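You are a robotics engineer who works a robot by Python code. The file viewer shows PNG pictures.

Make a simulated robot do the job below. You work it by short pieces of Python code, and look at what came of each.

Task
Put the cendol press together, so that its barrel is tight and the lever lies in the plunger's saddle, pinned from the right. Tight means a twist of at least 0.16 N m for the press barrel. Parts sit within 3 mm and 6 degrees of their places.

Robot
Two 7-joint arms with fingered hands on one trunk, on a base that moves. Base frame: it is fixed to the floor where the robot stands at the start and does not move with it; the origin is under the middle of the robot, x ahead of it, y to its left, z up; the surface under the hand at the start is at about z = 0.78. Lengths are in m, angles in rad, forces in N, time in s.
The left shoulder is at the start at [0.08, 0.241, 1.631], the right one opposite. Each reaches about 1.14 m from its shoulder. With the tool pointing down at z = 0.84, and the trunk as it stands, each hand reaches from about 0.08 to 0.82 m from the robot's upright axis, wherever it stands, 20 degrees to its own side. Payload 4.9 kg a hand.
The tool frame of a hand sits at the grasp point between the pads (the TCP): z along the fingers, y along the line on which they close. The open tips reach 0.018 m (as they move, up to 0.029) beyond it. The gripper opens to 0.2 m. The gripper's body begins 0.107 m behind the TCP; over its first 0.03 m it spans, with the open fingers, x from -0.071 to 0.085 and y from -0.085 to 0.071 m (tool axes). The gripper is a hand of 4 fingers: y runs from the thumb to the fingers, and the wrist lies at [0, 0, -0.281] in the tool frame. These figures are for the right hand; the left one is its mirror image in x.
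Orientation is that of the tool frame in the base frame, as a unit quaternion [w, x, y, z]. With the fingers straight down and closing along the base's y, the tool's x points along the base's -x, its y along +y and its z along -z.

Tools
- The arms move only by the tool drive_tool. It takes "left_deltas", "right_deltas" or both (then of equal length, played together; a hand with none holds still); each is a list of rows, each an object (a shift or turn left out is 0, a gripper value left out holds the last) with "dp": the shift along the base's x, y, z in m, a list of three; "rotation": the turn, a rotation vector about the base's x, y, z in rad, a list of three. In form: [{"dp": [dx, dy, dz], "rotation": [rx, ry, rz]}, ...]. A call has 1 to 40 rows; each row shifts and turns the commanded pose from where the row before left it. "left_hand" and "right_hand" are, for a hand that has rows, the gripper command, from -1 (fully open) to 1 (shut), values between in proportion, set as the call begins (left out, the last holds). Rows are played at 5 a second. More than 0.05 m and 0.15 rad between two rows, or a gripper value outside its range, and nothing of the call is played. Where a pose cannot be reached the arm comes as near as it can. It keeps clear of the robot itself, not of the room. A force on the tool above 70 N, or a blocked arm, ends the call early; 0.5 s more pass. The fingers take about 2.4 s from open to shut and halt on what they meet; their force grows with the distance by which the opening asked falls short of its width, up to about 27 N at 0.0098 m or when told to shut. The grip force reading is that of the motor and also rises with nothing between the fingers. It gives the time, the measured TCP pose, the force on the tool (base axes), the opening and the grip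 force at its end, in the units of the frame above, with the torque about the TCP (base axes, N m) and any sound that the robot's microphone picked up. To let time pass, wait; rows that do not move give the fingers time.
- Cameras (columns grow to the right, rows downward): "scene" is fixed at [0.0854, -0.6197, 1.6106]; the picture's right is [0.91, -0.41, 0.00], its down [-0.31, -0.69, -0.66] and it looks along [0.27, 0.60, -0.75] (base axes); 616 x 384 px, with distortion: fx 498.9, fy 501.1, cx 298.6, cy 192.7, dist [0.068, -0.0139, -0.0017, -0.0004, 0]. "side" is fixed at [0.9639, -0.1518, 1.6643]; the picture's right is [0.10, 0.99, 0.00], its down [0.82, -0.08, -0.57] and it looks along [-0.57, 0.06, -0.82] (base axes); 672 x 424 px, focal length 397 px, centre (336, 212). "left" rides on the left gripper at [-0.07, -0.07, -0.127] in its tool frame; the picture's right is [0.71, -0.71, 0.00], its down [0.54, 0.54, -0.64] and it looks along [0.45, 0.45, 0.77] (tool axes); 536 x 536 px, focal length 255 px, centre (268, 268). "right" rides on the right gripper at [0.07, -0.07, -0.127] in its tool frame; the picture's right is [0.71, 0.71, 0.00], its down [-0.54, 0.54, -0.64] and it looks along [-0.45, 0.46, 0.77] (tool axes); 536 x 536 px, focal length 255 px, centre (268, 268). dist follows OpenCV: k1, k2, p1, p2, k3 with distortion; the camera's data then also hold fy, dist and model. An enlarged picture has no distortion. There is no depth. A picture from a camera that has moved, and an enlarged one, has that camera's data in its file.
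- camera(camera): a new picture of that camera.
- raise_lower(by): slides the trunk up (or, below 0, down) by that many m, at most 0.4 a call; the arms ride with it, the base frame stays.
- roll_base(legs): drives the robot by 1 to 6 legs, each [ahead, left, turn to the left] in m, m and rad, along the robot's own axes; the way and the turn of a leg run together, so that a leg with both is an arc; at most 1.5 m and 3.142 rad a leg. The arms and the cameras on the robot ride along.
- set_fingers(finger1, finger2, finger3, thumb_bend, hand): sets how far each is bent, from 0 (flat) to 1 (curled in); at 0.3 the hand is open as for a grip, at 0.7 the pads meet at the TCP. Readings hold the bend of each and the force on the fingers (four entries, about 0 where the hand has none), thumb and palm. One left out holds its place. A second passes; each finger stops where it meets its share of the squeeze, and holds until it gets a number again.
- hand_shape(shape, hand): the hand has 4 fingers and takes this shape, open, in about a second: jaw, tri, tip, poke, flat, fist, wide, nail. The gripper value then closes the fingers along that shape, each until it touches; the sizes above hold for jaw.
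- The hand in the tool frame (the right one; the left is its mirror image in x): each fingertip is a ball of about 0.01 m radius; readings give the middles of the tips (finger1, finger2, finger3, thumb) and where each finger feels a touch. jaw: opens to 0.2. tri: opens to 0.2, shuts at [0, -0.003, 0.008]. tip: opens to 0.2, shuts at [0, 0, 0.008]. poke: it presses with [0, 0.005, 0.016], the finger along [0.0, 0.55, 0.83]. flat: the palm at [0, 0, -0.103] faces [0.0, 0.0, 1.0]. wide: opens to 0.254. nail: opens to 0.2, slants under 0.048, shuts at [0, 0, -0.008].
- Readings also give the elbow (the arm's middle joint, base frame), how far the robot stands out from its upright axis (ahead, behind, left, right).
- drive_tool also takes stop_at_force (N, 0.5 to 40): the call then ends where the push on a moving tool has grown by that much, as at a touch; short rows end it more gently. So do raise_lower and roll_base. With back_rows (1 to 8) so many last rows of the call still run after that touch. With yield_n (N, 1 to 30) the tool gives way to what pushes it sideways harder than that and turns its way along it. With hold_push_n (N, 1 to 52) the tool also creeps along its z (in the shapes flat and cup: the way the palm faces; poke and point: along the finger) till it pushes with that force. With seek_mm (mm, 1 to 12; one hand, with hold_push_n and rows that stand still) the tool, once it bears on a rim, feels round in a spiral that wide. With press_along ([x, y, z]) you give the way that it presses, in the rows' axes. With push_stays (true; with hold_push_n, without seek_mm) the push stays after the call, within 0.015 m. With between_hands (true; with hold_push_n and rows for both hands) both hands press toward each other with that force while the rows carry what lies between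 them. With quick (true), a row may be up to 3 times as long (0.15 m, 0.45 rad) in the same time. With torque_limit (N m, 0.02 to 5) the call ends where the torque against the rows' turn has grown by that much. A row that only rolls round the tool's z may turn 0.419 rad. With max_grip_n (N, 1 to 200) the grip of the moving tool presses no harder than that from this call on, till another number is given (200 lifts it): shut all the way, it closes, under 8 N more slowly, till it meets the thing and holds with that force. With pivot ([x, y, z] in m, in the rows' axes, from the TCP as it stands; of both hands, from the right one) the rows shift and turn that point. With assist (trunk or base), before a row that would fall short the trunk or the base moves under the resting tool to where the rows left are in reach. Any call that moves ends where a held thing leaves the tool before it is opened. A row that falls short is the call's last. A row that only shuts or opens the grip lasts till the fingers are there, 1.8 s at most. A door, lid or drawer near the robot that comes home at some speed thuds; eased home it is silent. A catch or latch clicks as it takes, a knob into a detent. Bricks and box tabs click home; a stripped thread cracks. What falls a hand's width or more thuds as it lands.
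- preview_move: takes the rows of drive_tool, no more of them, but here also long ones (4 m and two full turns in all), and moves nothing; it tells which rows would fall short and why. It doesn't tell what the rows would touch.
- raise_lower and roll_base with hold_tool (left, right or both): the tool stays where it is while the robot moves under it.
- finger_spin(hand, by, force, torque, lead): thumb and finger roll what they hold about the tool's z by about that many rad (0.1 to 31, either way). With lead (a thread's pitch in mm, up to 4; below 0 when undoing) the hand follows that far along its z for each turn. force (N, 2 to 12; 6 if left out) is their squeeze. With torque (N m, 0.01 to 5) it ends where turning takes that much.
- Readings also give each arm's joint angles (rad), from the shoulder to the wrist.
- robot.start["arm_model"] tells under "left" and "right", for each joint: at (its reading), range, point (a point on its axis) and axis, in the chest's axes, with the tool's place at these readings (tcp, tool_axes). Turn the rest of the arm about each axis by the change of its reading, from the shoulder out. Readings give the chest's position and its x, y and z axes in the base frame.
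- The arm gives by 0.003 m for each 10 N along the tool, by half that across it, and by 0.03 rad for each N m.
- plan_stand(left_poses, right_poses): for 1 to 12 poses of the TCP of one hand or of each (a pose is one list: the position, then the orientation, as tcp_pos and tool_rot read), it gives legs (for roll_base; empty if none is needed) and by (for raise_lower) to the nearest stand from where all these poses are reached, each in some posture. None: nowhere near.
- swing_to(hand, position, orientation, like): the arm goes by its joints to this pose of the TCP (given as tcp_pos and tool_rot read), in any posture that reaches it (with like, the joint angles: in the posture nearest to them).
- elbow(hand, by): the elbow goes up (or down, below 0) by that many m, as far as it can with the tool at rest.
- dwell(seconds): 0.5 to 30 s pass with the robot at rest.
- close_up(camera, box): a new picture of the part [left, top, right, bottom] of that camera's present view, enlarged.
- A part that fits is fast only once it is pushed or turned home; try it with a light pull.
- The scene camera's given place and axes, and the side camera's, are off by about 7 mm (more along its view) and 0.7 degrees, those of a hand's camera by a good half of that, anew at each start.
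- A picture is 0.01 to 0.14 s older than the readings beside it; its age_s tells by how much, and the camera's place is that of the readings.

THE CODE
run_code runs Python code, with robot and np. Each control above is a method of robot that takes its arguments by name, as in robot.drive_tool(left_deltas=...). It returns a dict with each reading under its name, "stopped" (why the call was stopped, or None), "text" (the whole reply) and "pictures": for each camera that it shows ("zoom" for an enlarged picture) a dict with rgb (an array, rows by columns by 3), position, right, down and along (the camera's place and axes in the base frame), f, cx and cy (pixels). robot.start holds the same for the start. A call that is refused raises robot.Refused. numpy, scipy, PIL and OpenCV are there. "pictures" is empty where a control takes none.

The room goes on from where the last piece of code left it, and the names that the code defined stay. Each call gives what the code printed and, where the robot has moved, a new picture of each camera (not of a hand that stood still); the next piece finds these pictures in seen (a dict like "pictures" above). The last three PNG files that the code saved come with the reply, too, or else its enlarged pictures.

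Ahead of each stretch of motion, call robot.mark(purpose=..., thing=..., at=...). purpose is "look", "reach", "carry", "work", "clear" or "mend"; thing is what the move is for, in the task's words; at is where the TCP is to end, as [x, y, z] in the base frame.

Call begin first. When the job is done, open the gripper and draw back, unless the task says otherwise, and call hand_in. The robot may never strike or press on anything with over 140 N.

Request:
begin()

```text
The code runs in /workdir/runs/start0.
time_s: 0.0
left_tcp_pos: [0.6454, 0.2079, 1.07]
left_tool_rot: [-0.001, 0.0, 1.0, 0.001]
left_contact_force: [-0.3, 0.7, 0.2]
left_moment: [0.02, -0.02, -0.02]
left_grip_width: 0.1998
left_grasp_force: 0.0
left_shape: jaw
left_bend: [0.3, 0.3, 0.3, 0.3]
left_finger forces: [0.0, 0.0, 0.0, 0.0, 0.0, 0.1]
left_fingertips: [[-0.1099, 0.0, 0.0084], [-0.0006, 0.1099, 0.0085], [0.1105, -0.0002, 0.0079], [0.0009, -0.11, 0.0081]]
left_joint angles: [-0.047, 0.295, -0.01, 1.716, 0.003, -2.007, 1.628]
left_elbow: [0.2466, 0.2343, 1.2161]
right_tcp_pos: [0.5817, -0.3479, 1.16]
right_tool_rot: [0.0, 0.001, 1.0, 0.0]
right_contact_force: [0.5, 0.7, 0.2]
right_moment: [0.0, -0.02, 0.0]
right_grip_width: 0.2001
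right_grasp_force: 0.0
right_shape: jaw
right_bend: [0.3, 0.3, 0.3, 0.3]
right_finger forces: [0.1, 0.1, 0.0, 0.0, 0.0, 0.0]
right_fingertips: [[0.1091, 0.0, 0.0079], [-0.0003, 0.1088, 0.0078], [-0.109, 0.0001, 0.0076], [-0.0002, -0.1098, 0.008]]
right_joint angles: [1.185, 1.333, -1.841, 1.981, 1.241, -1.426, -0.717]
right_elbow: [0.2779, -0.6264, 1.5156]
trunk travel left (down, up): [-0.649, 0.191]
robot x, y, heading: [-0.0012, -0.0008, -0.003]
stands out: [0.765, 0.3, 0.329, 0.712]
chest position: [0.0075, -0.0025, 1.6305]
chest axes: [[1.0, 0.0, -0.004], [0.0, 1.0, 0.0015], [0.004, -0.0015, 1.0]]
at 0 s; pictures: scene, right, left, side
```

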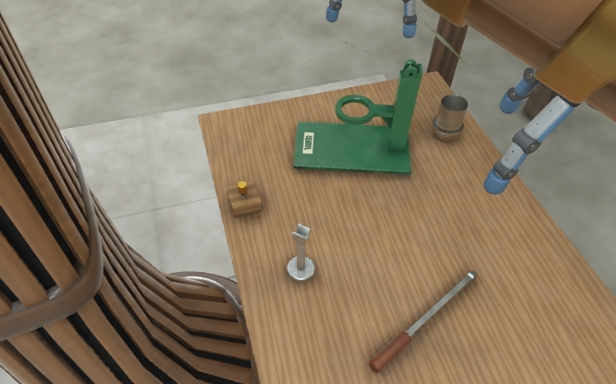

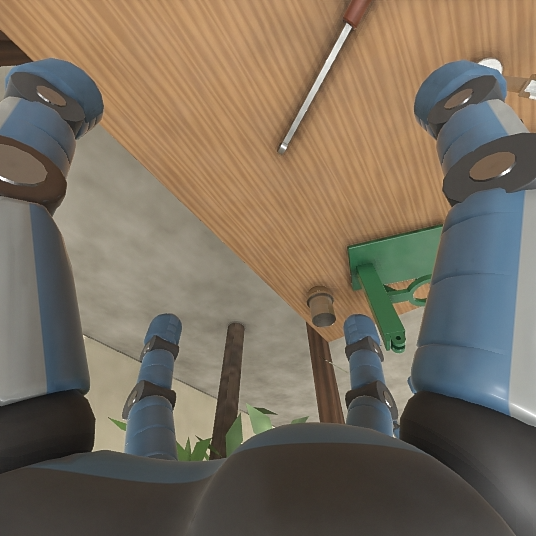

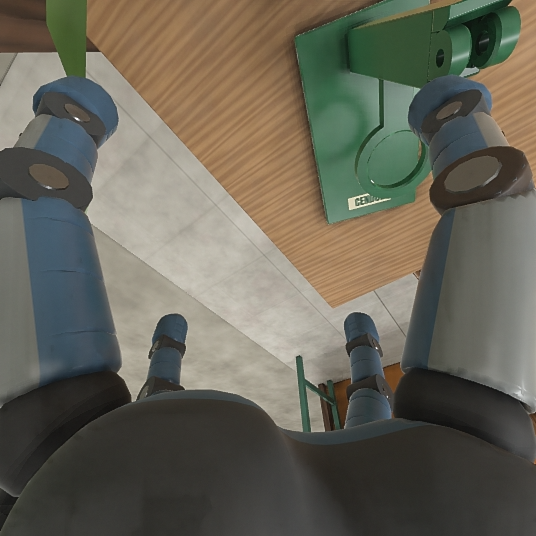

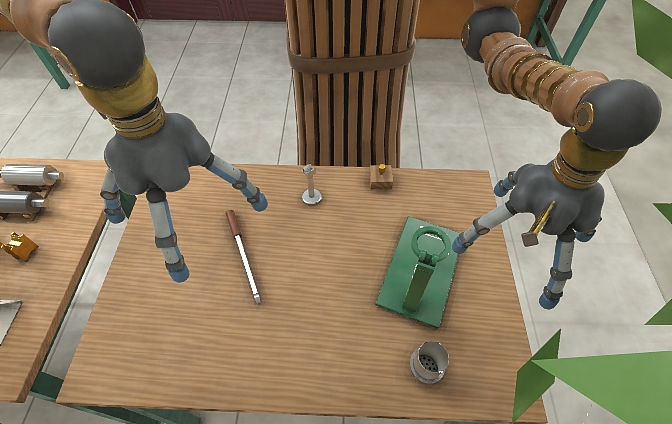

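```python
from PIL import Image
import os, json
print(robot.start.keys())
for k,v in robot.start['pictures'].items():
    print(k,{a:(b if a!='rgb' else b.shape) for a,b in v.items()})
print(robot.start['arm_model'])
def cu(cam,box,name):
    r=robot.close_up(camera=cam,box=box)
    p=r['pictures']['zoom']
    Image.fromarray(p['rgb']).save(name+'.png')
    print(name,{a:(b if a!='rgb' else b.shape) for a,b in p.items()})
    return p
Z={}
Z['s_frame']=cu('scene',[320,50,480,160],'s_frame')
Z['d_frame']=cu('side',[360,205,500,335],'d_frame')
Z['d_barrel']=cu('side',[390,325,470,400],'d_barrel')
```

```text
dict_keys(['stopped', 'text', 'time_s', 'left_tcp_pos', 'left_tool_rot', 'left_contact_force', 'left_moment', 'left_grip_width', 'left_grasp_force', 'left_shape', 'left_bend', 'left_finger forces', 'left_fingertips', 'left_joint angles', 'left_elbow', 'right_tcp_pos', 'right_tool_rot', 'right_contact_force', 'right_moment', 'right_grip_width', 'right_grasp_force', 'right_shape', 'right_bend', 'right_finger forces', 'right_fingertips', 'right_joint angles', 'right_elbow', 'trunk travel left (down, up)', 'robot x, y, heading', 'stands out', 'chest position', 'chest axes', 'pictures', 'arm_model'])
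scene {'position': array([ 0.0854, -0.6197,  1.6106]), 'right': array([ 0.9109, -0.4126,  0.    ]), 'down': array([-0.3107, -0.6859, -0.6581]), 'along': array([ 0.2715,  0.5995, -0.753 ]), 'f': 498.9, 'cx': 298.6, 'cy': 192.7, 'fy': 501.1, 'dist': array([ 0.068 , -0.0139, -0.0017, -0.0004,  0.    ]), 'model': 'radial', 'age_s': 0.094, 'rgb': (384, 616, 3)}
right {'position': array([ 0.5124, -0.4179,  1.2857]), 'right': array([-0.7062,  0.708 ,  0.0018]), 'down': array([0.5437, 0.5407, 0.6419]), 'along': array([ 0.4535,  0.4543, -0.7667]), 'f': 255.4, 'cx': 268.0, 'cy': 268.0, 'age_s': 0.048, 'rgb': (536, 536, 3)}
left {'position': array([0.7147, 0.1379, 1.1964]), 'right': array([-0.7068, -0.7074,  0.0012]), 'down': array([-0.5404,  0.5409,  0.6446]), 'along': array([-0.4566,  0.455 , -0.7646]), 'f': 255.4, 'cx': 268.0, 'cy': 268.0, 'age_s': 0.027, 'rgb': (536, 536, 3)}
side {'position': array([ 0.9639, -0.1518,  1.6643]), 'right': array([0.1001, 0.995 , 0.    ]), 'down': array([ 0.8181, -0.0823, -0.5691]), 'along': array([-0.5663,  0.057 , -0.8223]), 'f': 397.2, 'cx': 336.0, 'cy': 212.0, 'age_s': 0.056, 'rgb': (424, 672, 3)}
{'left': {'at': [-0.04625, 0.29426, -0.01082, 1.71636, 0.00332, -2.00783, 1.62892], 'range': [[-1.8675, 1.8675], [-1.15192, 2.16421], [-2.56563, 2.56563], [0.03491, 2.56563], [-2.86234, 2.86234], [-2.00713, 2.00713], [-3.00197, 3.00197]], 'point': [[0.0731, 0.2435, 0.1104], [0.0735, 0.2433, 0.0001], [0.1129, 0.2413, -0.1281], [0.2443, 0.2344, -0.4152], [0.3812, 0.2266, -0.3958], [0.6343, 0.212, -0.2753], [0.6347, 0.2119, -0.3453]], 'axis': [[-0.004, 0.0015, 1.0], [-0.0462, -0.9989, 0.0013], [-0.2936, 0.0148, 0.9558], [-0.0567, -0.9984, -0.0019], [-0.9016, 0.052, -0.4294], [-0.0581, -0.9983, 0.0011], [-0.0068, 0.0014, 1.0]], 'slides': [False, False, False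, False, False, False, False], 'tcp': [0.6362, 0.2116, -0.556], 'tool_axes': [[-1.0, 0.0, -0.0068], [0.0, 1.0, -0.0014], [0.0068, -0.0014, -1.0]]}, 'right': {'at': [1.18578, 1.33396, -1.84062, 1.9813, 1.24093, -1.42558, -0.7175], 'range': [[-1.8675, 1.8675], [-1.15192, 2.16421], [-2.56563, 2.56563], [0.03491, 2.56563], [-2.86234, 2.86234], [-2.00713, 2.00713], [-3.00197, 3.00197]], 'point': [[0.0731, -0.2384, 0.1111], [0.0735, -0.2385, 0.0008], [0.1226, -0.3595, -0.0303], [0.2733, -0.6242, -0.1135], [0.3877, -0.5531, -0.1453], [0.5708, -0.3442, -0.1853], [0.5713, -0.3443, -0.2553]], 'axis': [[0.004, -0.0015, -1.0], [-0.9268, -0.3756, -0.0031], [0.3661, -0.9012, -0.2318], [0.3282, -0.108, 0.9384], [0.6523, 0.7445, -0.1425], [0.7527, -0.6583, 0.0061], [0.0061, -0.0023, -1.0]], 'slides': [False, False, False, False, False, False, False], 'tcp': [0.5725, -0.3448, -0.466], 'tool_axes': [[-1.0, 0.0011, -0.0061], [0.0011, 1.0, -0.0023], [0.0061, -0.0023, -1.0]]}}
s_frame {'position': array([ 0.0854, -0.6197,  1.6106]), 'right': array([ 0.9109, -0.4126,  0.    ]), 'down': array([-0.3107, -0.6859, -0.6581]), 'along': array([ 0.2715,  0.5995, -0.753 ]), 'f': 1762.7, 'cx': -47.4, 'cy': 498.4, 'age_s': 0.094, 'rgb': (385, 616, 3)}
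d_frame {'position': array([ 0.9639, -0.1518,  1.6643]), 'right': array([0.1001, 0.995 , 0.    ]), 'down': array([ 0.8181, -0.0823, -0.5691]), 'along': array([-0.5663,  0.057 , -0.8223]), 'f': 1295.4, 'cx': 29.4, 'cy': 22.8, 'age_s': 0.056, 'rgb': (424, 672, 3)}
d_barrel {'position': array([ 0.9639, -0.1518,  1.6643]), 'right': array([0.1001, 0.995 , 0.    ]), 'down': array([ 0.8181, -0.0823, -0.5691]), 'along': array([-0.5663,  0.057 , -0.8223]), 'f': 2245.4, 'cx': -195.4, 'cy': -638.8, 'age_s': 0.056, 'rgb': (424, 672, 3)}
at 0 s; pictures: s_frame.png, d_frame.png, d_barrel.png
```

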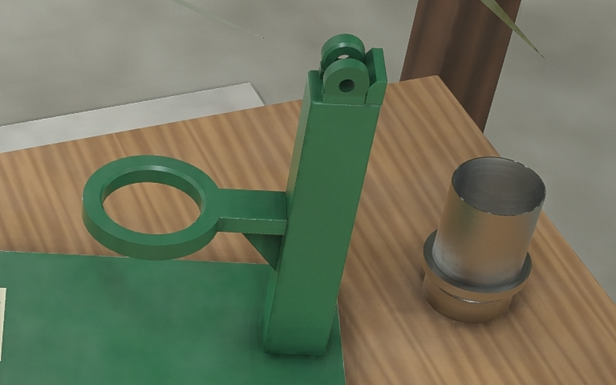

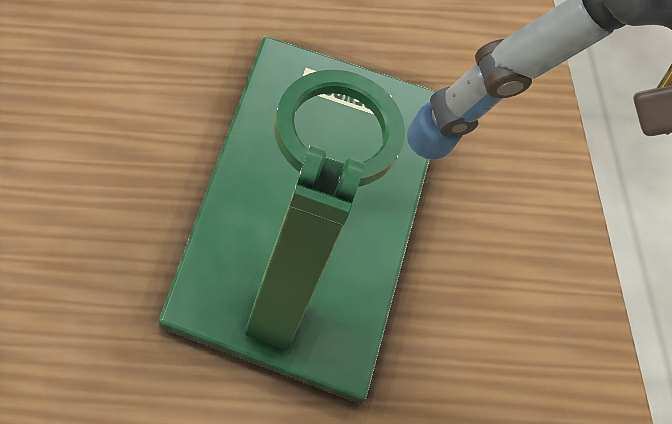

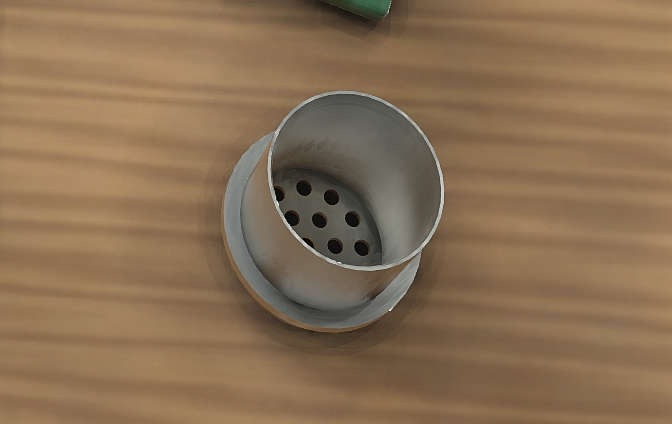

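```python
Z['s_pin']=cu('scene',[195,165,297,229],'s_pin')
Z['s_pl']=cu('scene',[250,220,352,284],'s_pl')
Z['s_lev']=cu('scene',[340,260,510,380],'s_lev')
```

```text
s_pin {'position': array([ 0.0854, -0.6197,  1.6106]), 'right': array([ 0.9109, -0.4126,  0.    ]), 'down': array([-0.3107, -0.6859, -0.6581]), 'along': array([ 0.2715,  0.5995, -0.753 ]), 'f': 3015.5, 'cx': 625.0, 'cy': 166.7, 'age_s': 0.094, 'rgb': (385, 616, 3)}
s_pl {'position': array([ 0.0854, -0.6197,  1.6106]), 'right': array([ 0.9109, -0.4126,  0.    ]), 'down': array([-0.3107, -0.6859, -0.6581]), 'along': array([ 0.2715,  0.5995, -0.753 ]), 'f': 3013.2, 'cx': 293.5, 'cy': -163.9, 'age_s': 0.094, 'rgb': (385, 616, 3)}
s_lev {'position': array([ 0.0854, -0.6197,  1.6106]), 'right': array([ 0.9109, -0.4126,  0.    ]), 'down': array([-0.3107, -0.6859, -0.6581]), 'along': array([ 0.2715,  0.5995, -0.753 ]), 'f': 1618.0, 'cx': -97.6, 'cy': -215.4, 'age_s': 0.094, 'rgb': (385, 616, 3)}
at 0 s; pictures: s_pin.png, s_pl.png, s_lev.png
```

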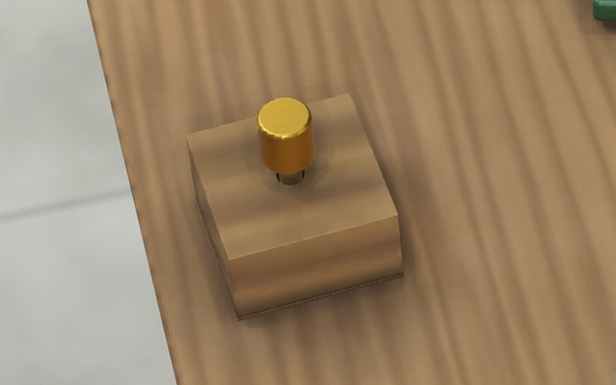

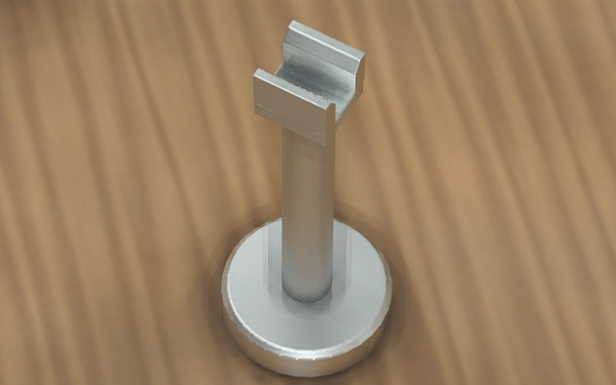

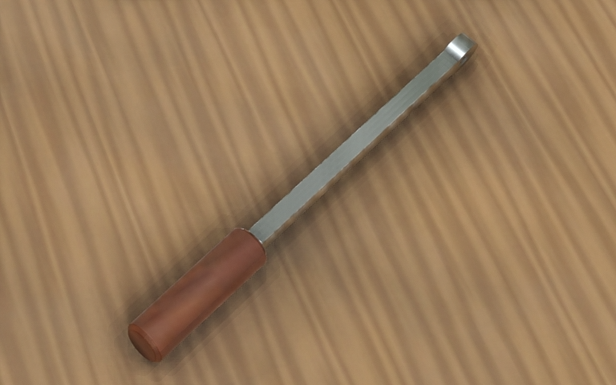

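```python
Z['d_pin']=cu('side',[325,140,437,211],'d_pin')
Z['d_pl']=cu('side',[256,150,368,221],'d_pl')
Z['d_lev']=cu('side',[165,200,335,310],'d_lev')
```

```text
d_pin {'position': array([ 0.9639, -0.1518,  1.6643]), 'right': array([0.1001, 0.995 , 0.    ]), 'down': array([ 0.8181, -0.0823, -0.5691]), 'along': array([-0.5663,  0.057 , -0.8223]), 'f': 2371.8, 'cx': 67.3, 'cy': 430.0, 'age_s': 0.056, 'rgb': (424, 672, 3)}
d_pl {'position': array([ 0.9639, -0.1518,  1.6643]), 'right': array([0.1001, 0.995 , 0.    ]), 'down': array([ 0.8181, -0.0823, -0.5691]), 'along': array([-0.5663,  0.057 , -0.8223]), 'f': 2371.8, 'cx': 479.3, 'cy': 370.3, 'age_s': 0.056, 'rgb': (424, 672, 3)}
d_lev {'position': array([ 0.9639, -0.1518,  1.6643]), 'right': array([0.1001, 0.995 , 0.    ]), 'down': array([ 0.8181, -0.0823, -0.5691]), 'along': array([-0.5663,  0.057 , -0.8223]), 'f': 1530.9, 'cx': 667.5, 'cy': 46.3, 'age_s': 0.056, 'rgb': (424, 672, 3)}
at 0 s; pictures: d_pin.png, d_pl.png, d_lev.png
```

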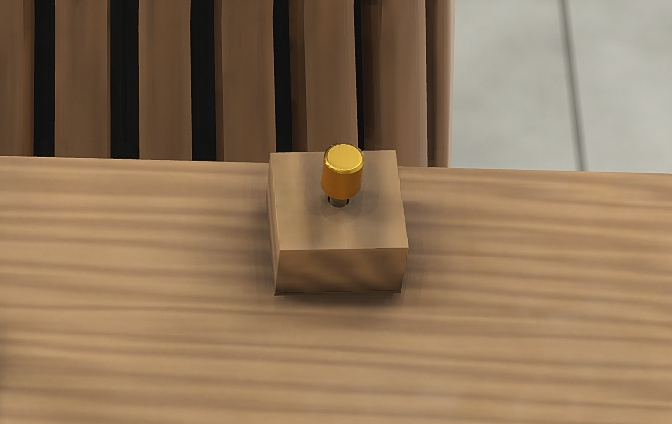

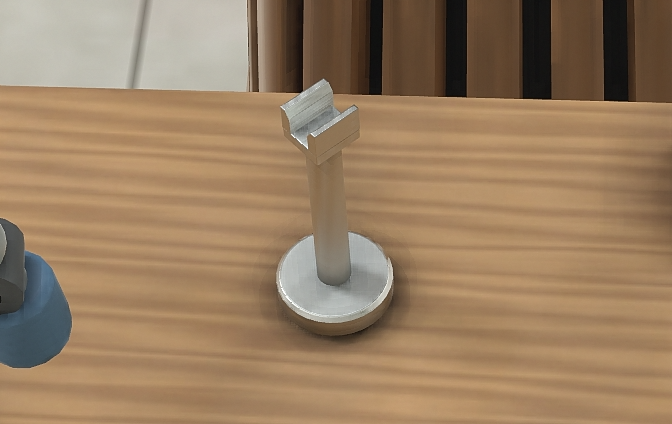

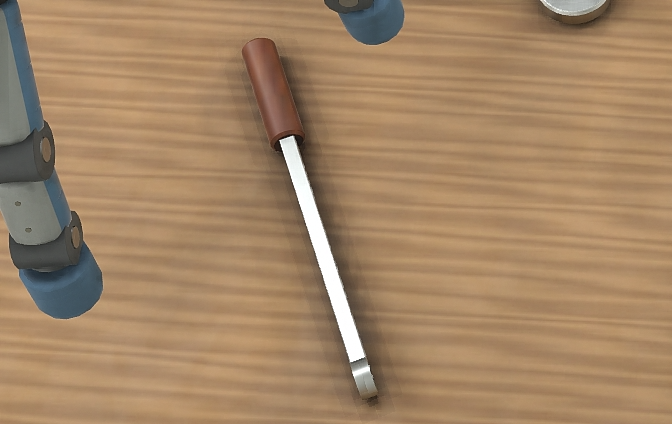

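```python
Z['l_fork']=cu('left',[410,0,530,120],'l_fork')
Z['l_ring']=cu('left',[320,100,450,230],'l_ring')
Z['r_lev']=cu('right',[240,80,330,170],'r_lev')
```

```text
l_fork {'position': array([0.7147, 0.1379, 1.1964]), 'right': array([-0.7068, -0.7074,  0.0012]), 'down': array([-0.5404,  0.5409,  0.6446]), 'along': array([-0.4566,  0.455 , -0.7646]), 'f': 1140.9, 'cx': -634.3, 'cy': 1197.1, 'age_s': 0.027, 'rgb': (536, 536, 3)}
l_ring {'position': array([0.7147, 0.1379, 1.1964]), 'right': array([-0.7068, -0.7074,  0.0012]), 'down': array([-0.5404,  0.5409,  0.6446]), 'along': array([-0.4566,  0.455 , -0.7646]), 'f': 1053.2, 'cx': -214.4, 'cy': 692.7, 'age_s': 0.027, 'rgb': (536, 536, 3)}
r_lev {'position': array([ 0.5124, -0.4179,  1.2857]), 'right': array([-0.7062,  0.708 ,  0.0018]), 'down': array([0.5437, 0.5407, 0.6419]), 'along': array([ 0.4535,  0.4543, -0.7667]), 'f': 1521.2, 'cx': 166.8, 'cy': 1119.6, 'age_s': 0.048, 'rgb': (536, 536, 3)}
at 0 s; pictures: l_fork.png, l_ring.png, r_lev.png
```

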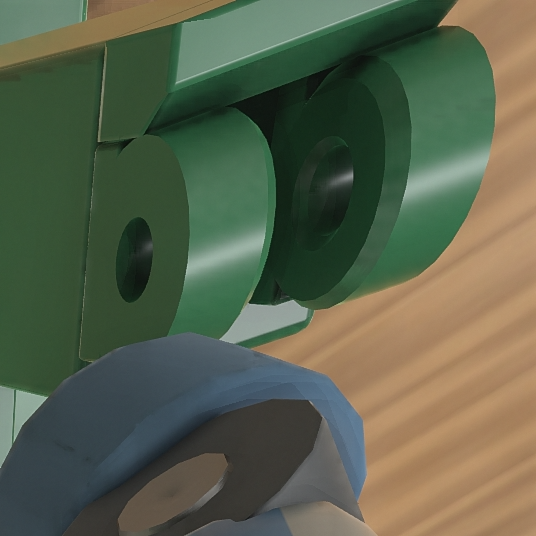

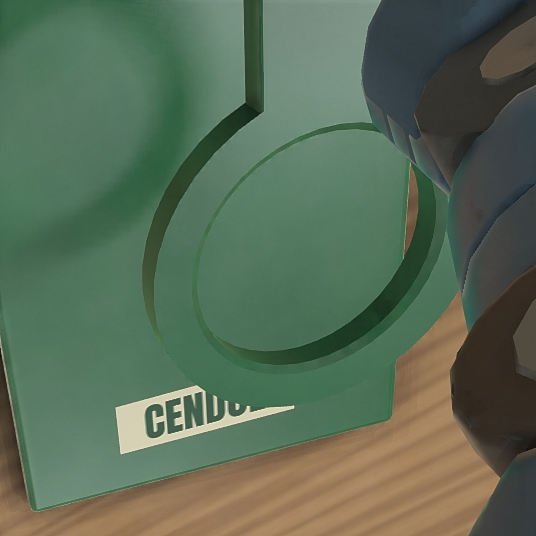

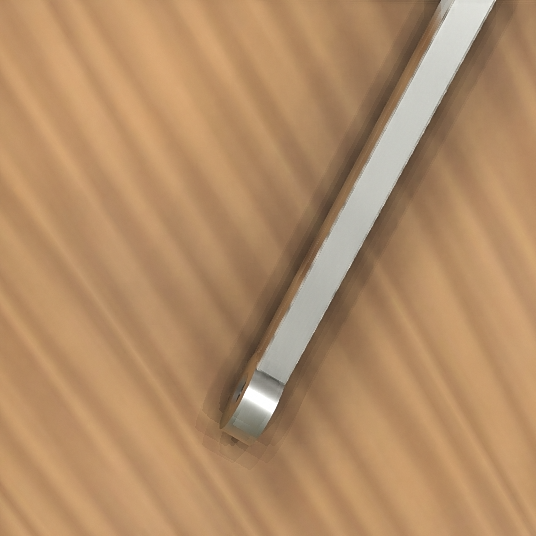

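```python
Z['s_bar']=cu('scene',[398,87,500,151],'s_bar')
Z['s_fork']=cu('scene',[360,45,462,109],'s_fork')
Z['s_ring']=cu('scene',[315,80,417,144],'s_ring')
```

```text
s_bar {'position': array([ 0.0854, -0.6197,  1.6106]), 'right': array([ 0.9109, -0.4126,  0.    ]), 'down': array([-0.3107, -0.6859, -0.6581]), 'along': array([ 0.2715,  0.5995, -0.753 ]), 'f': 3019.4, 'cx': -594.2, 'cy': 632.4, 'age_s': 0.094, 'rgb': (385, 616, 3)}
s_fork {'position': array([ 0.0854, -0.6197,  1.6106]), 'right': array([ 0.9109, -0.4126,  0.    ]), 'down': array([-0.3107, -0.6859, -0.6581]), 'along': array([ 0.2715,  0.5995, -0.753 ]), 'f': 3027.1, 'cx': -368.3, 'cy': 885.1, 'age_s': 0.094, 'rgb': (385, 616, 3)}
s_ring {'position': array([ 0.0854, -0.6197,  1.6106]), 'right': array([ 0.9109, -0.4126,  0.    ]), 'down': array([-0.3107, -0.6859, -0.6581]), 'along': array([ 0.2715,  0.5995, -0.753 ]), 'f': 3023.2, 'cx': -98.8, 'cy': 676.9, 'age_s': 0.094, 'rgb': (385, 616, 3)}
at 0 s; pictures: s_bar.png, s_fork.png, s_ring.png
```

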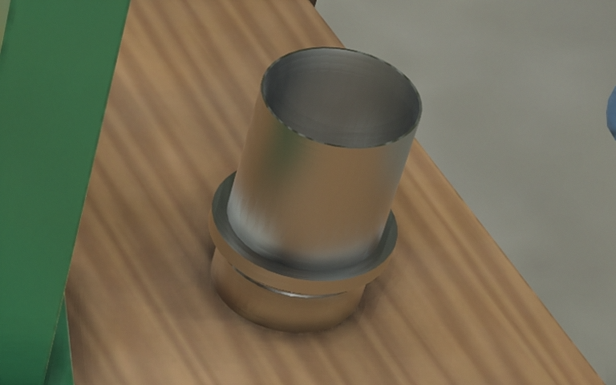

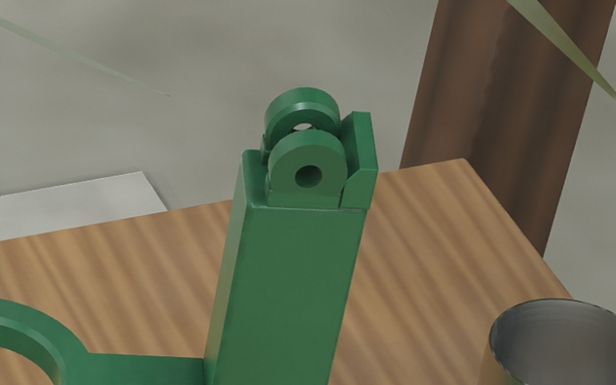

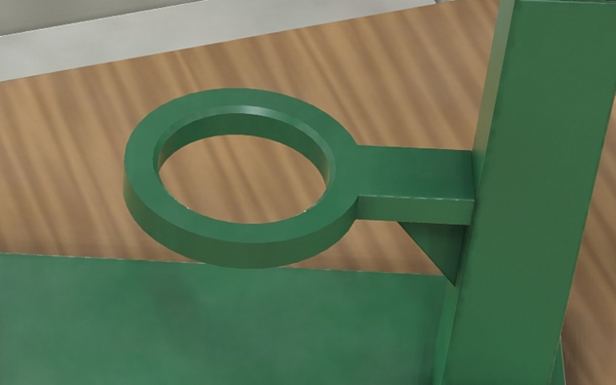

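```python
Z['r_bar']=cu('right',[275,260,365,350],'r_bar')
Z['r_frame']=cu('right',[335,220,475,360],'r_frame')
Z['d_fork']=cu('side',[375,215,487,286],'d_fork')
```

```text
r_bar {'position': array([ 0.5124, -0.4179,  1.2857]), 'right': array([-0.7062,  0.708 ,  0.0018]), 'down': array([0.5437, 0.5407, 0.6419]), 'along': array([ 0.4535,  0.4543, -0.7667]), 'f': 1521.2, 'cx': -41.7, 'cy': 47.6, 'age_s': 0.048, 'rgb': (536, 536, 3)}
r_frame {'position': array([ 0.5124, -0.4179,  1.2857]), 'right': array([-0.7062,  0.708 ,  0.0018]), 'down': array([0.5437, 0.5407, 0.6419]), 'along': array([ 0.4535,  0.4543, -0.7667]), 'f': 977.9, 'cx': -256.5, 'cy': 183.8, 'age_s': 0.048, 'rgb': (536, 536, 3)}
d_fork {'position': array([ 0.9639, -0.1518,  1.6643]), 'right': array([0.1001, 0.995 , 0.    ]), 'down': array([ 0.8181, -0.0823, -0.5691]), 'along': array([-0.5663,  0.057 , -0.8223]), 'f': 2371.8, 'cx': -231.3, 'cy': -17.9, 'age_s': 0.056, 'rgb': (424, 672, 3)}
at 0 s; pictures: r_bar.png, r_frame.png, d_fork.png
```

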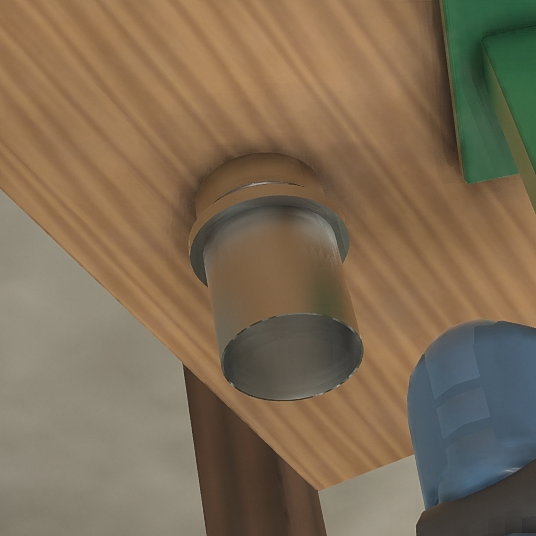

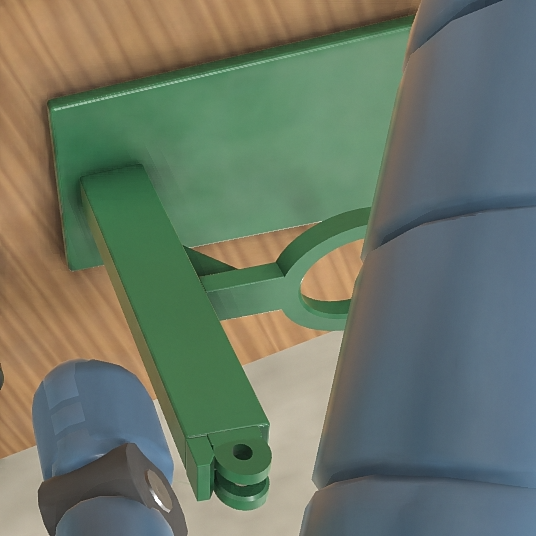

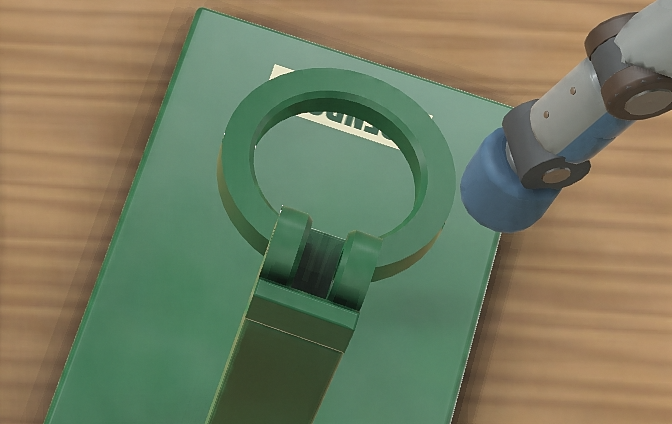

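```python
np.set_printoptions(precision=4,suppress=True,linewidth=150)
def ray(p,uv):
    d=p['along']+p['right']*(uv[0]-p['cx'])/p['f']+p['down']*(uv[1]-p['cy'])/p.get('fy',p['f'])
    return np.array(p['position'],float),d/np.linalg.norm(d)
def proj(p,X):
    d=np.asarray(X)-p['position']
    z=d@p['along']
    return np.stack([p['cx']+p['f']*(d@p['right'])/z,p['cy']+p.get('fy',p['f'])*(d@p['down'])/z],-1)
def tri(obs,ZZ=None):
    ZZ=ZZ or Z
    A=np.zeros((3,3));b=np.zeros(3);rs=[]
    for n,uv in obs:
        o,d=ray(ZZ[n],uv);M=np.eye(3)-np.outer(d,d);A+=M;b+=M@o;rs.append((o,M))
    X=np.linalg.solve(A,b)
    return X,np.array([np.linalg.norm(M@(X-o)) for o,M in rs])
def onz(n,uv,z,ZZ=None):
    ZZ=ZZ or Z
    o,d=ray(ZZ[n],uv);return o+d*(z-o[2])/d[2]
print('barrel top',tri([('s_bar',(341.5,97)),('d_barrel',(356,180)),('r_bar',(292,357))]))
print('pin top',tri([('s_pin',(285,117)),('d_pin',(343.5,157))]))
print('block',tri([('s_pin',(397,215)),('d_pin',(279,249))]))
print('block',tri([('s_pin',(229,259)),('d_pin',(270,153))]))
print('block',tri([('s_pin',(350,94)),('d_pin',(408,247))]))
print('block bot',tri([('s_pin',(403,275)),('d_pin',(275,294))]))
print('ring',tri([('s_ring',(243,164)),('d_fork',(338,166))]))
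print('hole R',tri([('s_fork',(308,176)),('r_frame',(242,452))]))
print('plate',tri([('d_frame',(161,322)),('r_frame',(51,104))]))
print('plate',tri([('d_frame',(265,38)),('l_ring',(391,418))]))
print('plunger disc',tri([('s_pl',(307,285)),('d_pl',(335,276))]))
print('plunger c',tri([('s_pl',(331,103)),('d_pl',(310,135))]),tri([('s_pl',(257,69)),('d_pl',(357,106))]))
print('plunger c',tri([('s_pl',(331,103)),('d_pl',(281,106))]),tri([('s_pl',(257,69)),('d_pl',(327,80))]))
print('plunger c',tri([('s_pl',(364,53)),('d_pl',(310,135))]),tri([('s_pl',(294,21)),('d_pl',(357,106))]))
print('lever eye',tri([('s_lev',(461,46)),('d_lev',(365,379)),('r_lev',(255,405))]))
```

```text
barrel top (array([0.7792, 0.0544, 0.8783]), array([0.0068, 0.0014, 0.0074]))
pin top (array([0.2643, 0.0472, 0.8523]), array([0.0039, 0.0039]))
block (array([0.2907, 0.0158, 0.8222]), array([0.0038, 0.0038]))
block (array([0.2321, 0.0208, 0.8219]), array([0.0042, 0.0042]))
block (array([0.2959, 0.0744, 0.8228]), array([0.0037, 0.0037]))
block bot (array([0.291 , 0.0163, 0.7891]), array([0.0037, 0.0037]))
ring (array([0.5483, 0.1009, 0.9162]), array([0.0031, 0.0031]))
hole R (array([0.6309, 0.046 , 1.0075]), array([0.0054, 0.0054]))
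plate (array([ 0.6261, -0.025 ,  0.7809]), array([0.0028, 0.0028]))
plate (array([0.3973, 0.0977, 0.7892]), array([0.0016, 0.0016]))
plunger disc (array([ 0.3057, -0.1495,  0.7973]), array([0.0032, 0.0032]))
plunger c (array([ 0.3095, -0.1556,  0.901 ]), array([0.0025, 0.0025])) (array([ 0.2951, -0.135 ,  0.9004]), array([0.0023, 0.0023]))
plunger c (array([ 0.305 , -0.1661,  0.9161]), array([0.0031, 0.0031])) (array([ 0.2912, -0.146 ,  0.9149]), array([0.0033, 0.0033]))
plunger c (array([ 0.3213, -0.1546,  0.916 ]), array([0.0037, 0.0037])) (array([ 0.3077, -0.1347,  0.9155]), array([0.003, 0.003]))
lever eye (array([ 0.588 , -0.299 ,  0.7978]), array([0.0067, 0.0033, 0.0092]))
at 0 s; pictures: none, as the robot has not moved
```

```python
def grid(p,step=50,scale=1):
    import cv2
    im=np.ascontiguousarray(p['rgb']).copy()
    if scale!=1: im=cv2.resize(im,None,fx=scale,fy=scale,interpolation=cv2.INTER_CUBIC)
    return im
def cu(cam,box,name,save=True):
    r=robot.close_up(camera=cam,box=box)
    p=r['pictures']['zoom']; p['cam']=cam
    if save: Image.fromarray(p['rgb']).save(name+'.png')
    Z[name]=p
    return p
for n,p in Z.items(): p['cam']={'s':'scene','d':'side','l':'left','r':'right'}[n[0]]
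cu('scene',[280,110,420,190],'s_plate')
cu('scene',[150,80,252,144],'s_tc1')
cu('left',[280,0,420,140],'l_plate')
```

```text
at 0 s; pictures: s_plate.png, s_tc1.png, l_plate.png
```

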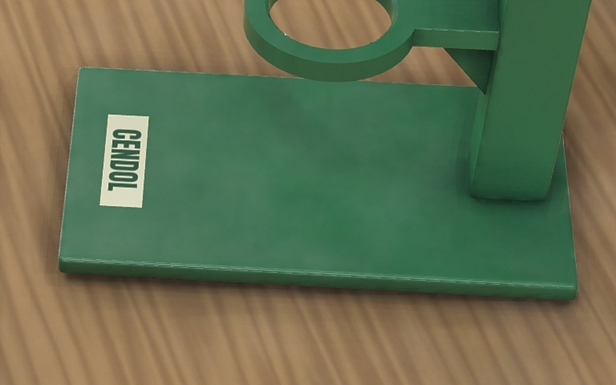

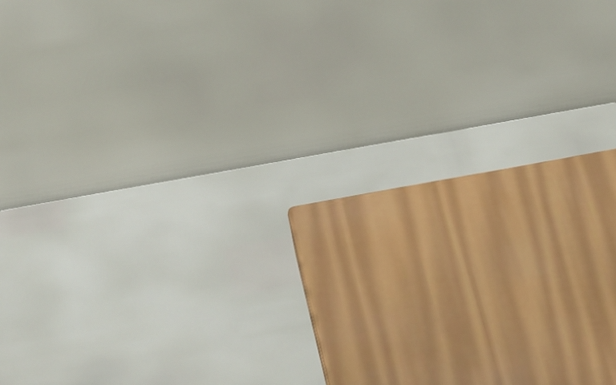

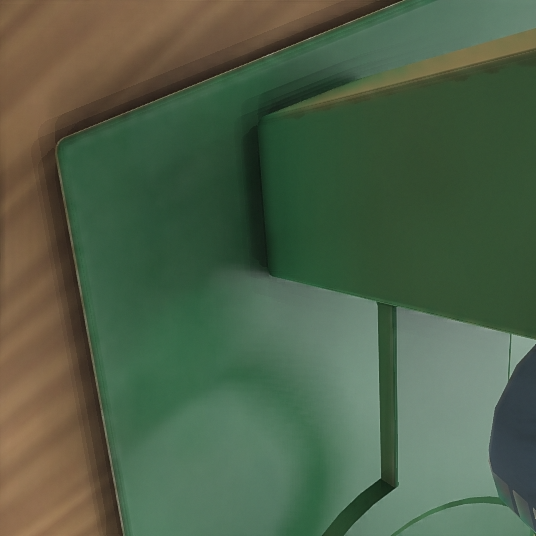

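```python
cu('side',[440,150,552,221],'d_tc1')
cu('left',[290,260,380,350],'l_tc1')
cu('left',[30,0,150,120],'l_tc2')
```

```text
at 0 s; pictures: d_tc1.png, l_tc1.png, l_tc2.png
```

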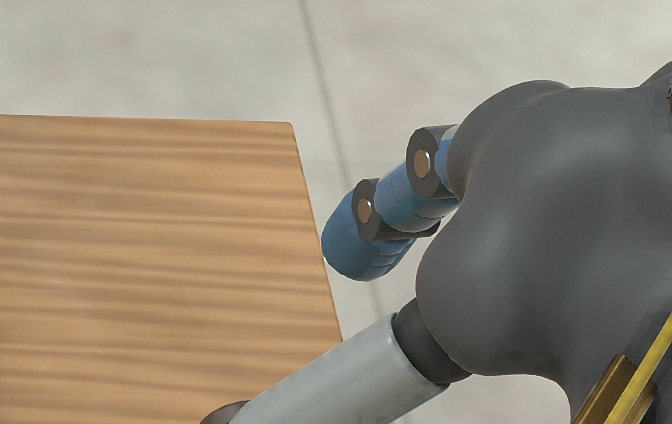

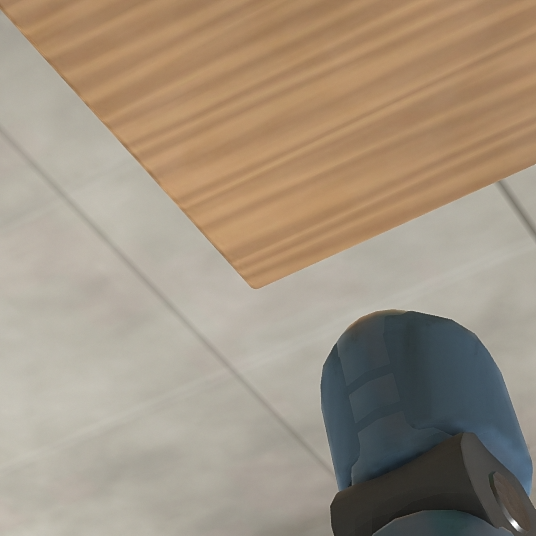

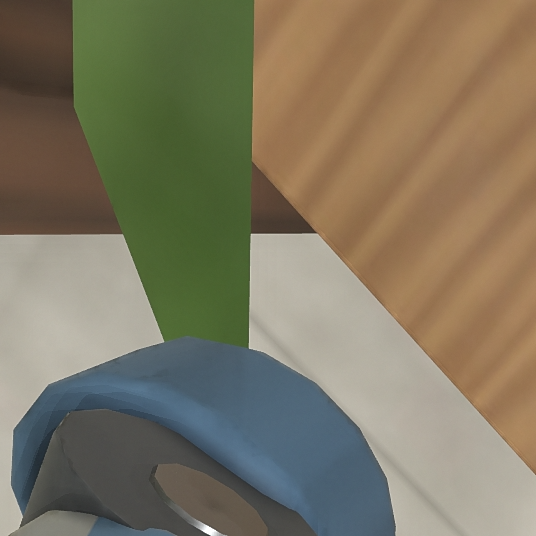

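```python
cu('side',[90,170,290,296],'d_rtips')
cu('side',[430,170,650,320],'d_ltips')
cu('scene',[440,80,616,200],'s_rtips')
```

```text
at 0 s; pictures: d_rtips.png, d_ltips.png, s_rtips.png
```

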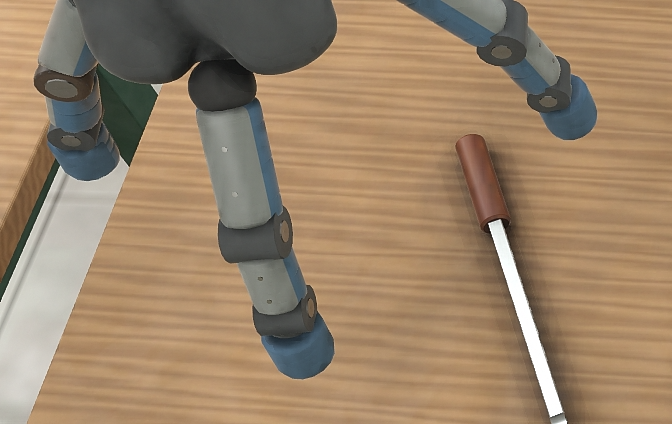

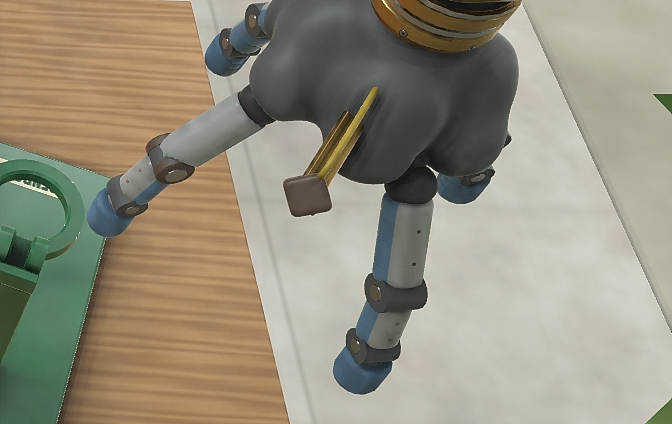

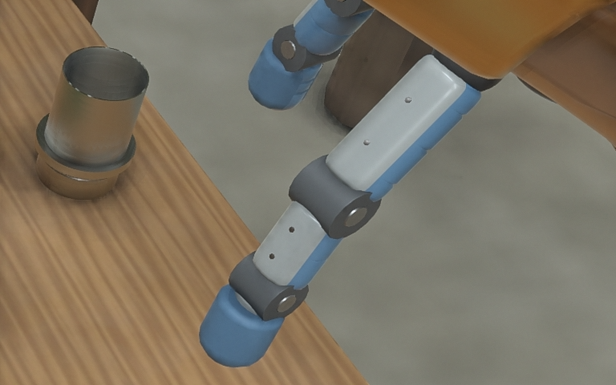

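```python
cu('scene',[315,0,475,100],'s_ltips')
cu('side',[30,340,160,424],'d_tc3')
cu('right',[446,40,536,130],'r_pl')
```

```text
at 0 s; pictures: s_ltips.png, d_tc3.png, r_pl.png
```

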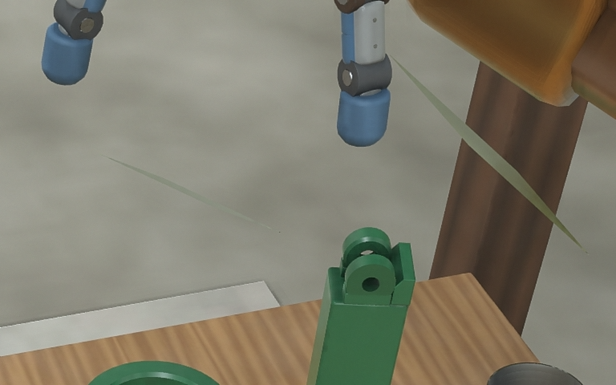

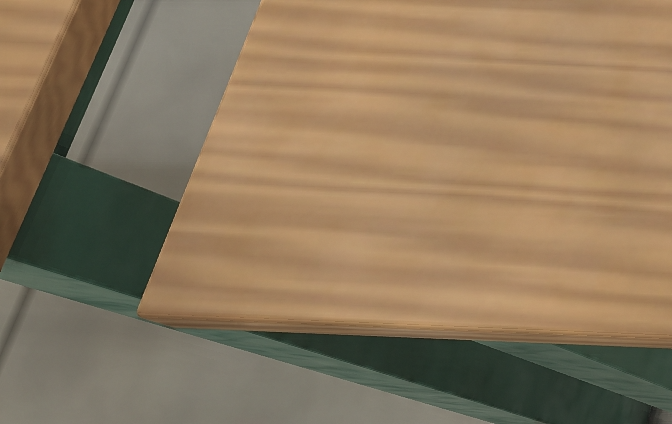

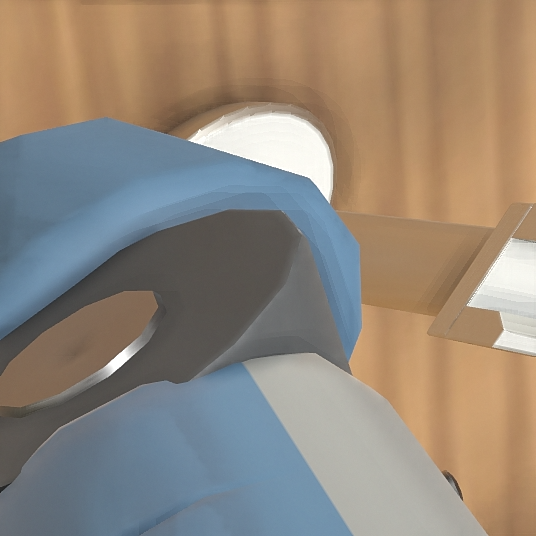

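```python
from scipy.spatial.transform import Rotation as Rot
from scipy.optimize import least_squares
def q2R(q): return Rot.from_quat([q[1],q[2],q[3],q[0]]).as_matrix()
def R2q(R):
    q=Rot.from_matrix(R).as_quat(); return [float(q[3]),float(q[0]),float(q[1]),float(q[2])]
CAMS=['scene','side','left','right']
CAL={c:np.zeros(6) for c in CAMS}
def camRP(p,cal=None):
    d=(cal or CAL)[p['cam']]
    R=np.stack([p['right'],p['down'],p['along']],1)
    U,_,Vt=np.linalg.svd(R);R=U@Vt
    return R@Rot.from_rotvec(d[3:]).as_matrix(), np.array(p['position'])+R@d[:3]
def proj(p,X,cal=None):
    if isinstance(p,str): p=Z[p]
    R,o=camRP(p,cal); d=(np.asarray(X,float)-o)@R
    return np.stack([p['cx']+p['f']*d[...,0]/d[...,2],p['cy']+p['f']*d[...,1]/d[...,2]],-1)
def ray(p,uv,cal=None):
    if isinstance(p,str): p=Z[p]
    R,o=camRP(p,cal); d=R@np.array([(uv[0]-p['cx'])/p['f'],(uv[1]-p['cy'])/p['f'],1])
    return o,d/np.linalg.norm(d)
def tips(r,h):
    R=q2R(r[h+'_tool_rot']); return np.array(r[h+'_tcp_pos'])+np.array(r[h+'_fingertips'])@R.T
S0=robot.start
TL,TR=tips(S0,'left'),tips(S0,'right')
print(TL,TR)
PTS={
'bartop':[('s_bar',(341.5,97)),('d_barrel',(356,180.5)),('r_bar',(292.5,357))],
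'pintop':[('s_pin',(285,117)),('d_pin',(343.5,157))],
'blk1':[('s_pin',(397,215)),('d_pin',(279,249))],
'blk2':[('s_pin',(229,259)),('d_pin',(270,153))],
'blk3':[('s_pin',(350,94)),('d_pin',(408,247))],
'blk4':[('s_pin',(187,135)),('d_pin',(396,151))],
'holeR':[('s_fork',(308,176)),('r_frame',(242.5,452))],
'plFR':[('d_frame',(160,322)),('r_frame',(50,103)),('s_plate',(578,286))],
'plNR':[('d_fork',(199,7)),('l_ring',(392,419)),('s_plate',(59,258))],
'plNL':[('l_ring',(32,511)),('s_plate',(79,67))],
'plFL':[('d_frame',(364,400)),('r_frame',(67,270)),('l_plate',(57,142))],
'tNL':[('s_tc1',(288,208)),('d_tc1',(291,122)),('l_tc1',(256,290))],
'tFL':[('s_fork',(465,157)),('r_bar',(318,490))],
'lab1':[('s_plate',(108,114)),('l_ring',(120,454))],
'lab2':[('s_plate',(149,116)),('l_ring',(116,407))],
'lab3':[('s_plate',(100,205)),('d_fork',(275,65))],
'armR':[('s_ring',(358,196)),('r_frame',(284,276))],
'armL':[('s_ring',(357,145)),('l_ring',(263,112))],
'sad1':[('s_pl',(364,53)),('d_pl',(310,135))],
'sad2':[('s_pl',(294,21)),('d_pl',(357,106))],
'sad3':[('s_pl',(331,103)),('d_pl',(281,106))],
'sad4':[('s_pl',(257,69)),('d_pl',(327,80))],
'eye':[('s_lev',(461,46)),('d_lev',(365,379)),('r_lev',(255,405))],
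}
for n,X,uv in [('d_rtips',TR[1],(569,114)),('d_rtips',TR[2],(300,348)),('d_rtips',TR[3],(87,152)),('d_ltips',TL[3],(108,214)),('d_ltips',TL[0],(362,368)),('d_tc1',TL[2],(360,243)),('s_ltips',TL[3],(363,122)),('s_ltips',TL[2],(66,62)),('s_rtips',TR[0],(237,332)),('s_rtips',TR[1],(277,83))]:
    print(n,proj(n,X),uv)
```

```text
[[0.7553 0.2079 1.0614]
 [0.646  0.3178 1.0617]
 [0.5349 0.2077 1.0623]
 [0.6445 0.0979 1.0617]] [[ 0.4726 -0.3477  1.1521]
 [ 0.5822 -0.2391  1.1522]
 [ 0.6907 -0.348   1.1524]
 [ 0.5817 -0.4577  1.152 ]]
d_rtips [562.5915 112.6293] (569, 114)
d_rtips [300.3326 339.9366] (300, 348)
d_rtips [ 89.4048 150.0827] (87, 152)
d_ltips [111.3243 218.0104] (108, 214)
d_ltips [355.8409 371.5176] (362, 368)
d_tc1 [364.858  251.5312] (360, 243)
s_ltips [352.439 144.664] (363, 122)
s_ltips [64.9122 86.7174] (66, 62)
s_rtips [238.9476 347.3172] (237, 332)
s_rtips [279.9214 100.5098] (277, 83)
at 0 s; pictures: none, as the robot has not moved
```

```python
KNOWN=[('d_rtips',TR[1],(569,114),.003),('d_rtips',TR[2],(300,348),.003),('d_rtips',TR[3],(87,152),.003),('d_ltips',TL[3],(108,214),.003),('d_ltips',TL[0],(362,368),.003),('d_tc1',TL[2],(360,243),.003),('s_ltips',TL[3],(363,122),.003),('s_ltips',TL[2],(66,62),.003),('s_rtips',TR[0],(237,332),.003),('s_rtips',TR[1],(277,83),.003)]
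SIG={'eye':6}
EXTRA=[]
def BA(verbose=True):
    names=list(PTS)
    x0=np.concatenate([np.concatenate([CAL[c] for c in CAMS])]+[tri(PTS[n])[0] for n in names])
    def un(x):
        return {c:x[6*i:6*i+6] for i,c in enumerate(CAMS)},{n:x[24+3*i:27+3*i] for i,n in enumerate(names)}
    def f(x):
        cal,P=un(x);r=[]
        for c in CAMS:
            s=(.005,np.radians(.5)) if c in('scene','side') else (.003,np.radians(.3))
            r+=list(cal[c][:3]/(s[0]*np.array([1,1,1.5])))+list(cal[c][3:]/s[1])
        for n in names:
            for im,uv in PTS[n]: r+=list((proj(im,P[n],cal)-uv)/SIG.get(n,1.5))
        for im,X,uv,s in KNOWN:
            R,o=camRP(Z[im],cal); r+=list((proj(im,X,cal)-uv)/(s*Z[im]['f']/((X-o)@R[:,2])))
        r+=[(P['tNL'][2]-P['tFL'][2])/.001,(P['tNL'][2]-.78)/.005]
        for g in (['plFR','plNR','plNL','plFL'],['blk1','blk2','blk3','blk4'],['sad1','sad2','sad3','sad4'],['lab1','lab2','lab3'],['armR','armL']):
            m=np.mean([P[k][2] for k in g]); r+=[(P[k][2]-m)/.0005 for k in g]
        for e in EXTRA: r+=list(e(cal,P))
        return np.array(r)
    s=least_squares(f,x0,loss='soft_l1',f_scale=2,x_scale=.001)
    cal,P=un(s.x)
    for c in CAMS: CAL[c]=cal[c].copy()
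    if verbose:
        for c in CAMS: print(c,cal[c][:3]*1000,np.degrees(cal[c][3:]))
        for n in names: print(n,P[n],[np.round(np.linalg.norm(proj(im,P[n])-uv),1) for im,uv in PTS[n]])
        for im,X,uv,s_ in KNOWN: print(im,proj(im,X)-uv)
    return P
P=BA()
```

```text
scene [2.3338 0.3354 0.5932] [-0.5999 -0.1441 -0.2693]
side [-0.548   0.5534 -1.407 ] [ 0.0164 -0.0026  0.258 ]
left [ 2.1106  0.0841 -1.5218] [-0.1269 -0.0944  0.3131]
right [ 2.9053 -0.1233  6.895 ] [-0.3722  0.1306 -0.0264]
bartop [0.7784 0.0548 0.8729] [np.float64(0.7), np.float64(0.2), np.float64(0.9)]
pintop [0.2599 0.0463 0.8421] [np.float64(0.0), np.float64(0.0)]
blk1 [0.2864 0.0145 0.8118] [np.float64(0.3), np.float64(0.4)]
blk2 [0.2274 0.0195 0.8117] [np.float64(0.5), np.float64(0.7)]
blk3 [0.2915 0.0737 0.8117] [np.float64(0.4), np.float64(0.5)]
blk4 [0.2325 0.079  0.8116] [np.float64(0.4), np.float64(0.5)]
holeR [0.6267 0.0402 1.0066] [np.float64(0.8), np.float64(1.2)]
plFR [ 0.6288 -0.0276  0.7912] [np.float64(1.2), np.float64(4.8), np.float64(1.8)]
plNR [0.3965 0.097  0.7915] [np.float64(0.4), np.float64(0.7), np.float64(1.7)]
plNL [0.4666 0.2284 0.7911] [np.float64(0.9), np.float64(1.0)]
plFL [0.6995 0.1029 0.7912] [np.float64(1.7), np.float64(2.0), np.float64(0.7)]
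tNL [0.2524 0.3687 0.7767] [np.float64(0.3), np.float64(0.3), np.float64(0.1)]
tFL [0.9046 0.2745 0.7768] [np.float64(0.5), np.float64(0.6)]
lab1 [0.4641 0.185  0.7932] [np.float64(0.2), np.float64(0.2)]
lab2 [0.4835 0.1742 0.7933] [np.float64(0.3), np.float64(0.2)]
lab3 [0.4312 0.1231 0.7932] [np.float64(0.2), np.float64(0.2)]
armR [0.5746 0.0693 0.9052] [np.float64(1.0), np.float64(1.4)]
armL [0.5875 0.0935 0.9053] [np.float64(0.5), np.float64(0.3)]
sad1 [ 0.3179 -0.1572  0.9091] [np.float64(1.2), np.float64(1.6)]
sad2 [ 0.3042 -0.1376  0.9089] [np.float64(0.8), np.float64(1.0)]
sad3 [ 0.3017 -0.169   0.9092] [np.float64(0.6), np.float64(1.2)]
sad4 [ 0.2877 -0.149   0.9087] [np.float64(0.7), np.float64(0.9)]
eye [ 0.5871 -0.2996  0.7939] [np.float64(2.9), np.float64(2.0), np.float64(1.8)]
d_rtips [-4.7359 -0.9081]
d_rtips [ 3.8721 -7.1185]
d_rtips [5.3676 0.5642]
d_ltips [4.001  1.6494]
d_ltips [-5.2827 -0.3627]
d_tc1 [4.305  3.2714]
s_ltips [-5.5576  0.9896]
s_ltips [3.0716 1.5053]
s_rtips [1.276  0.3871]
s_rtips [5.3614 1.9716]
at 0 s; pictures: none, as the robot has not moved
```

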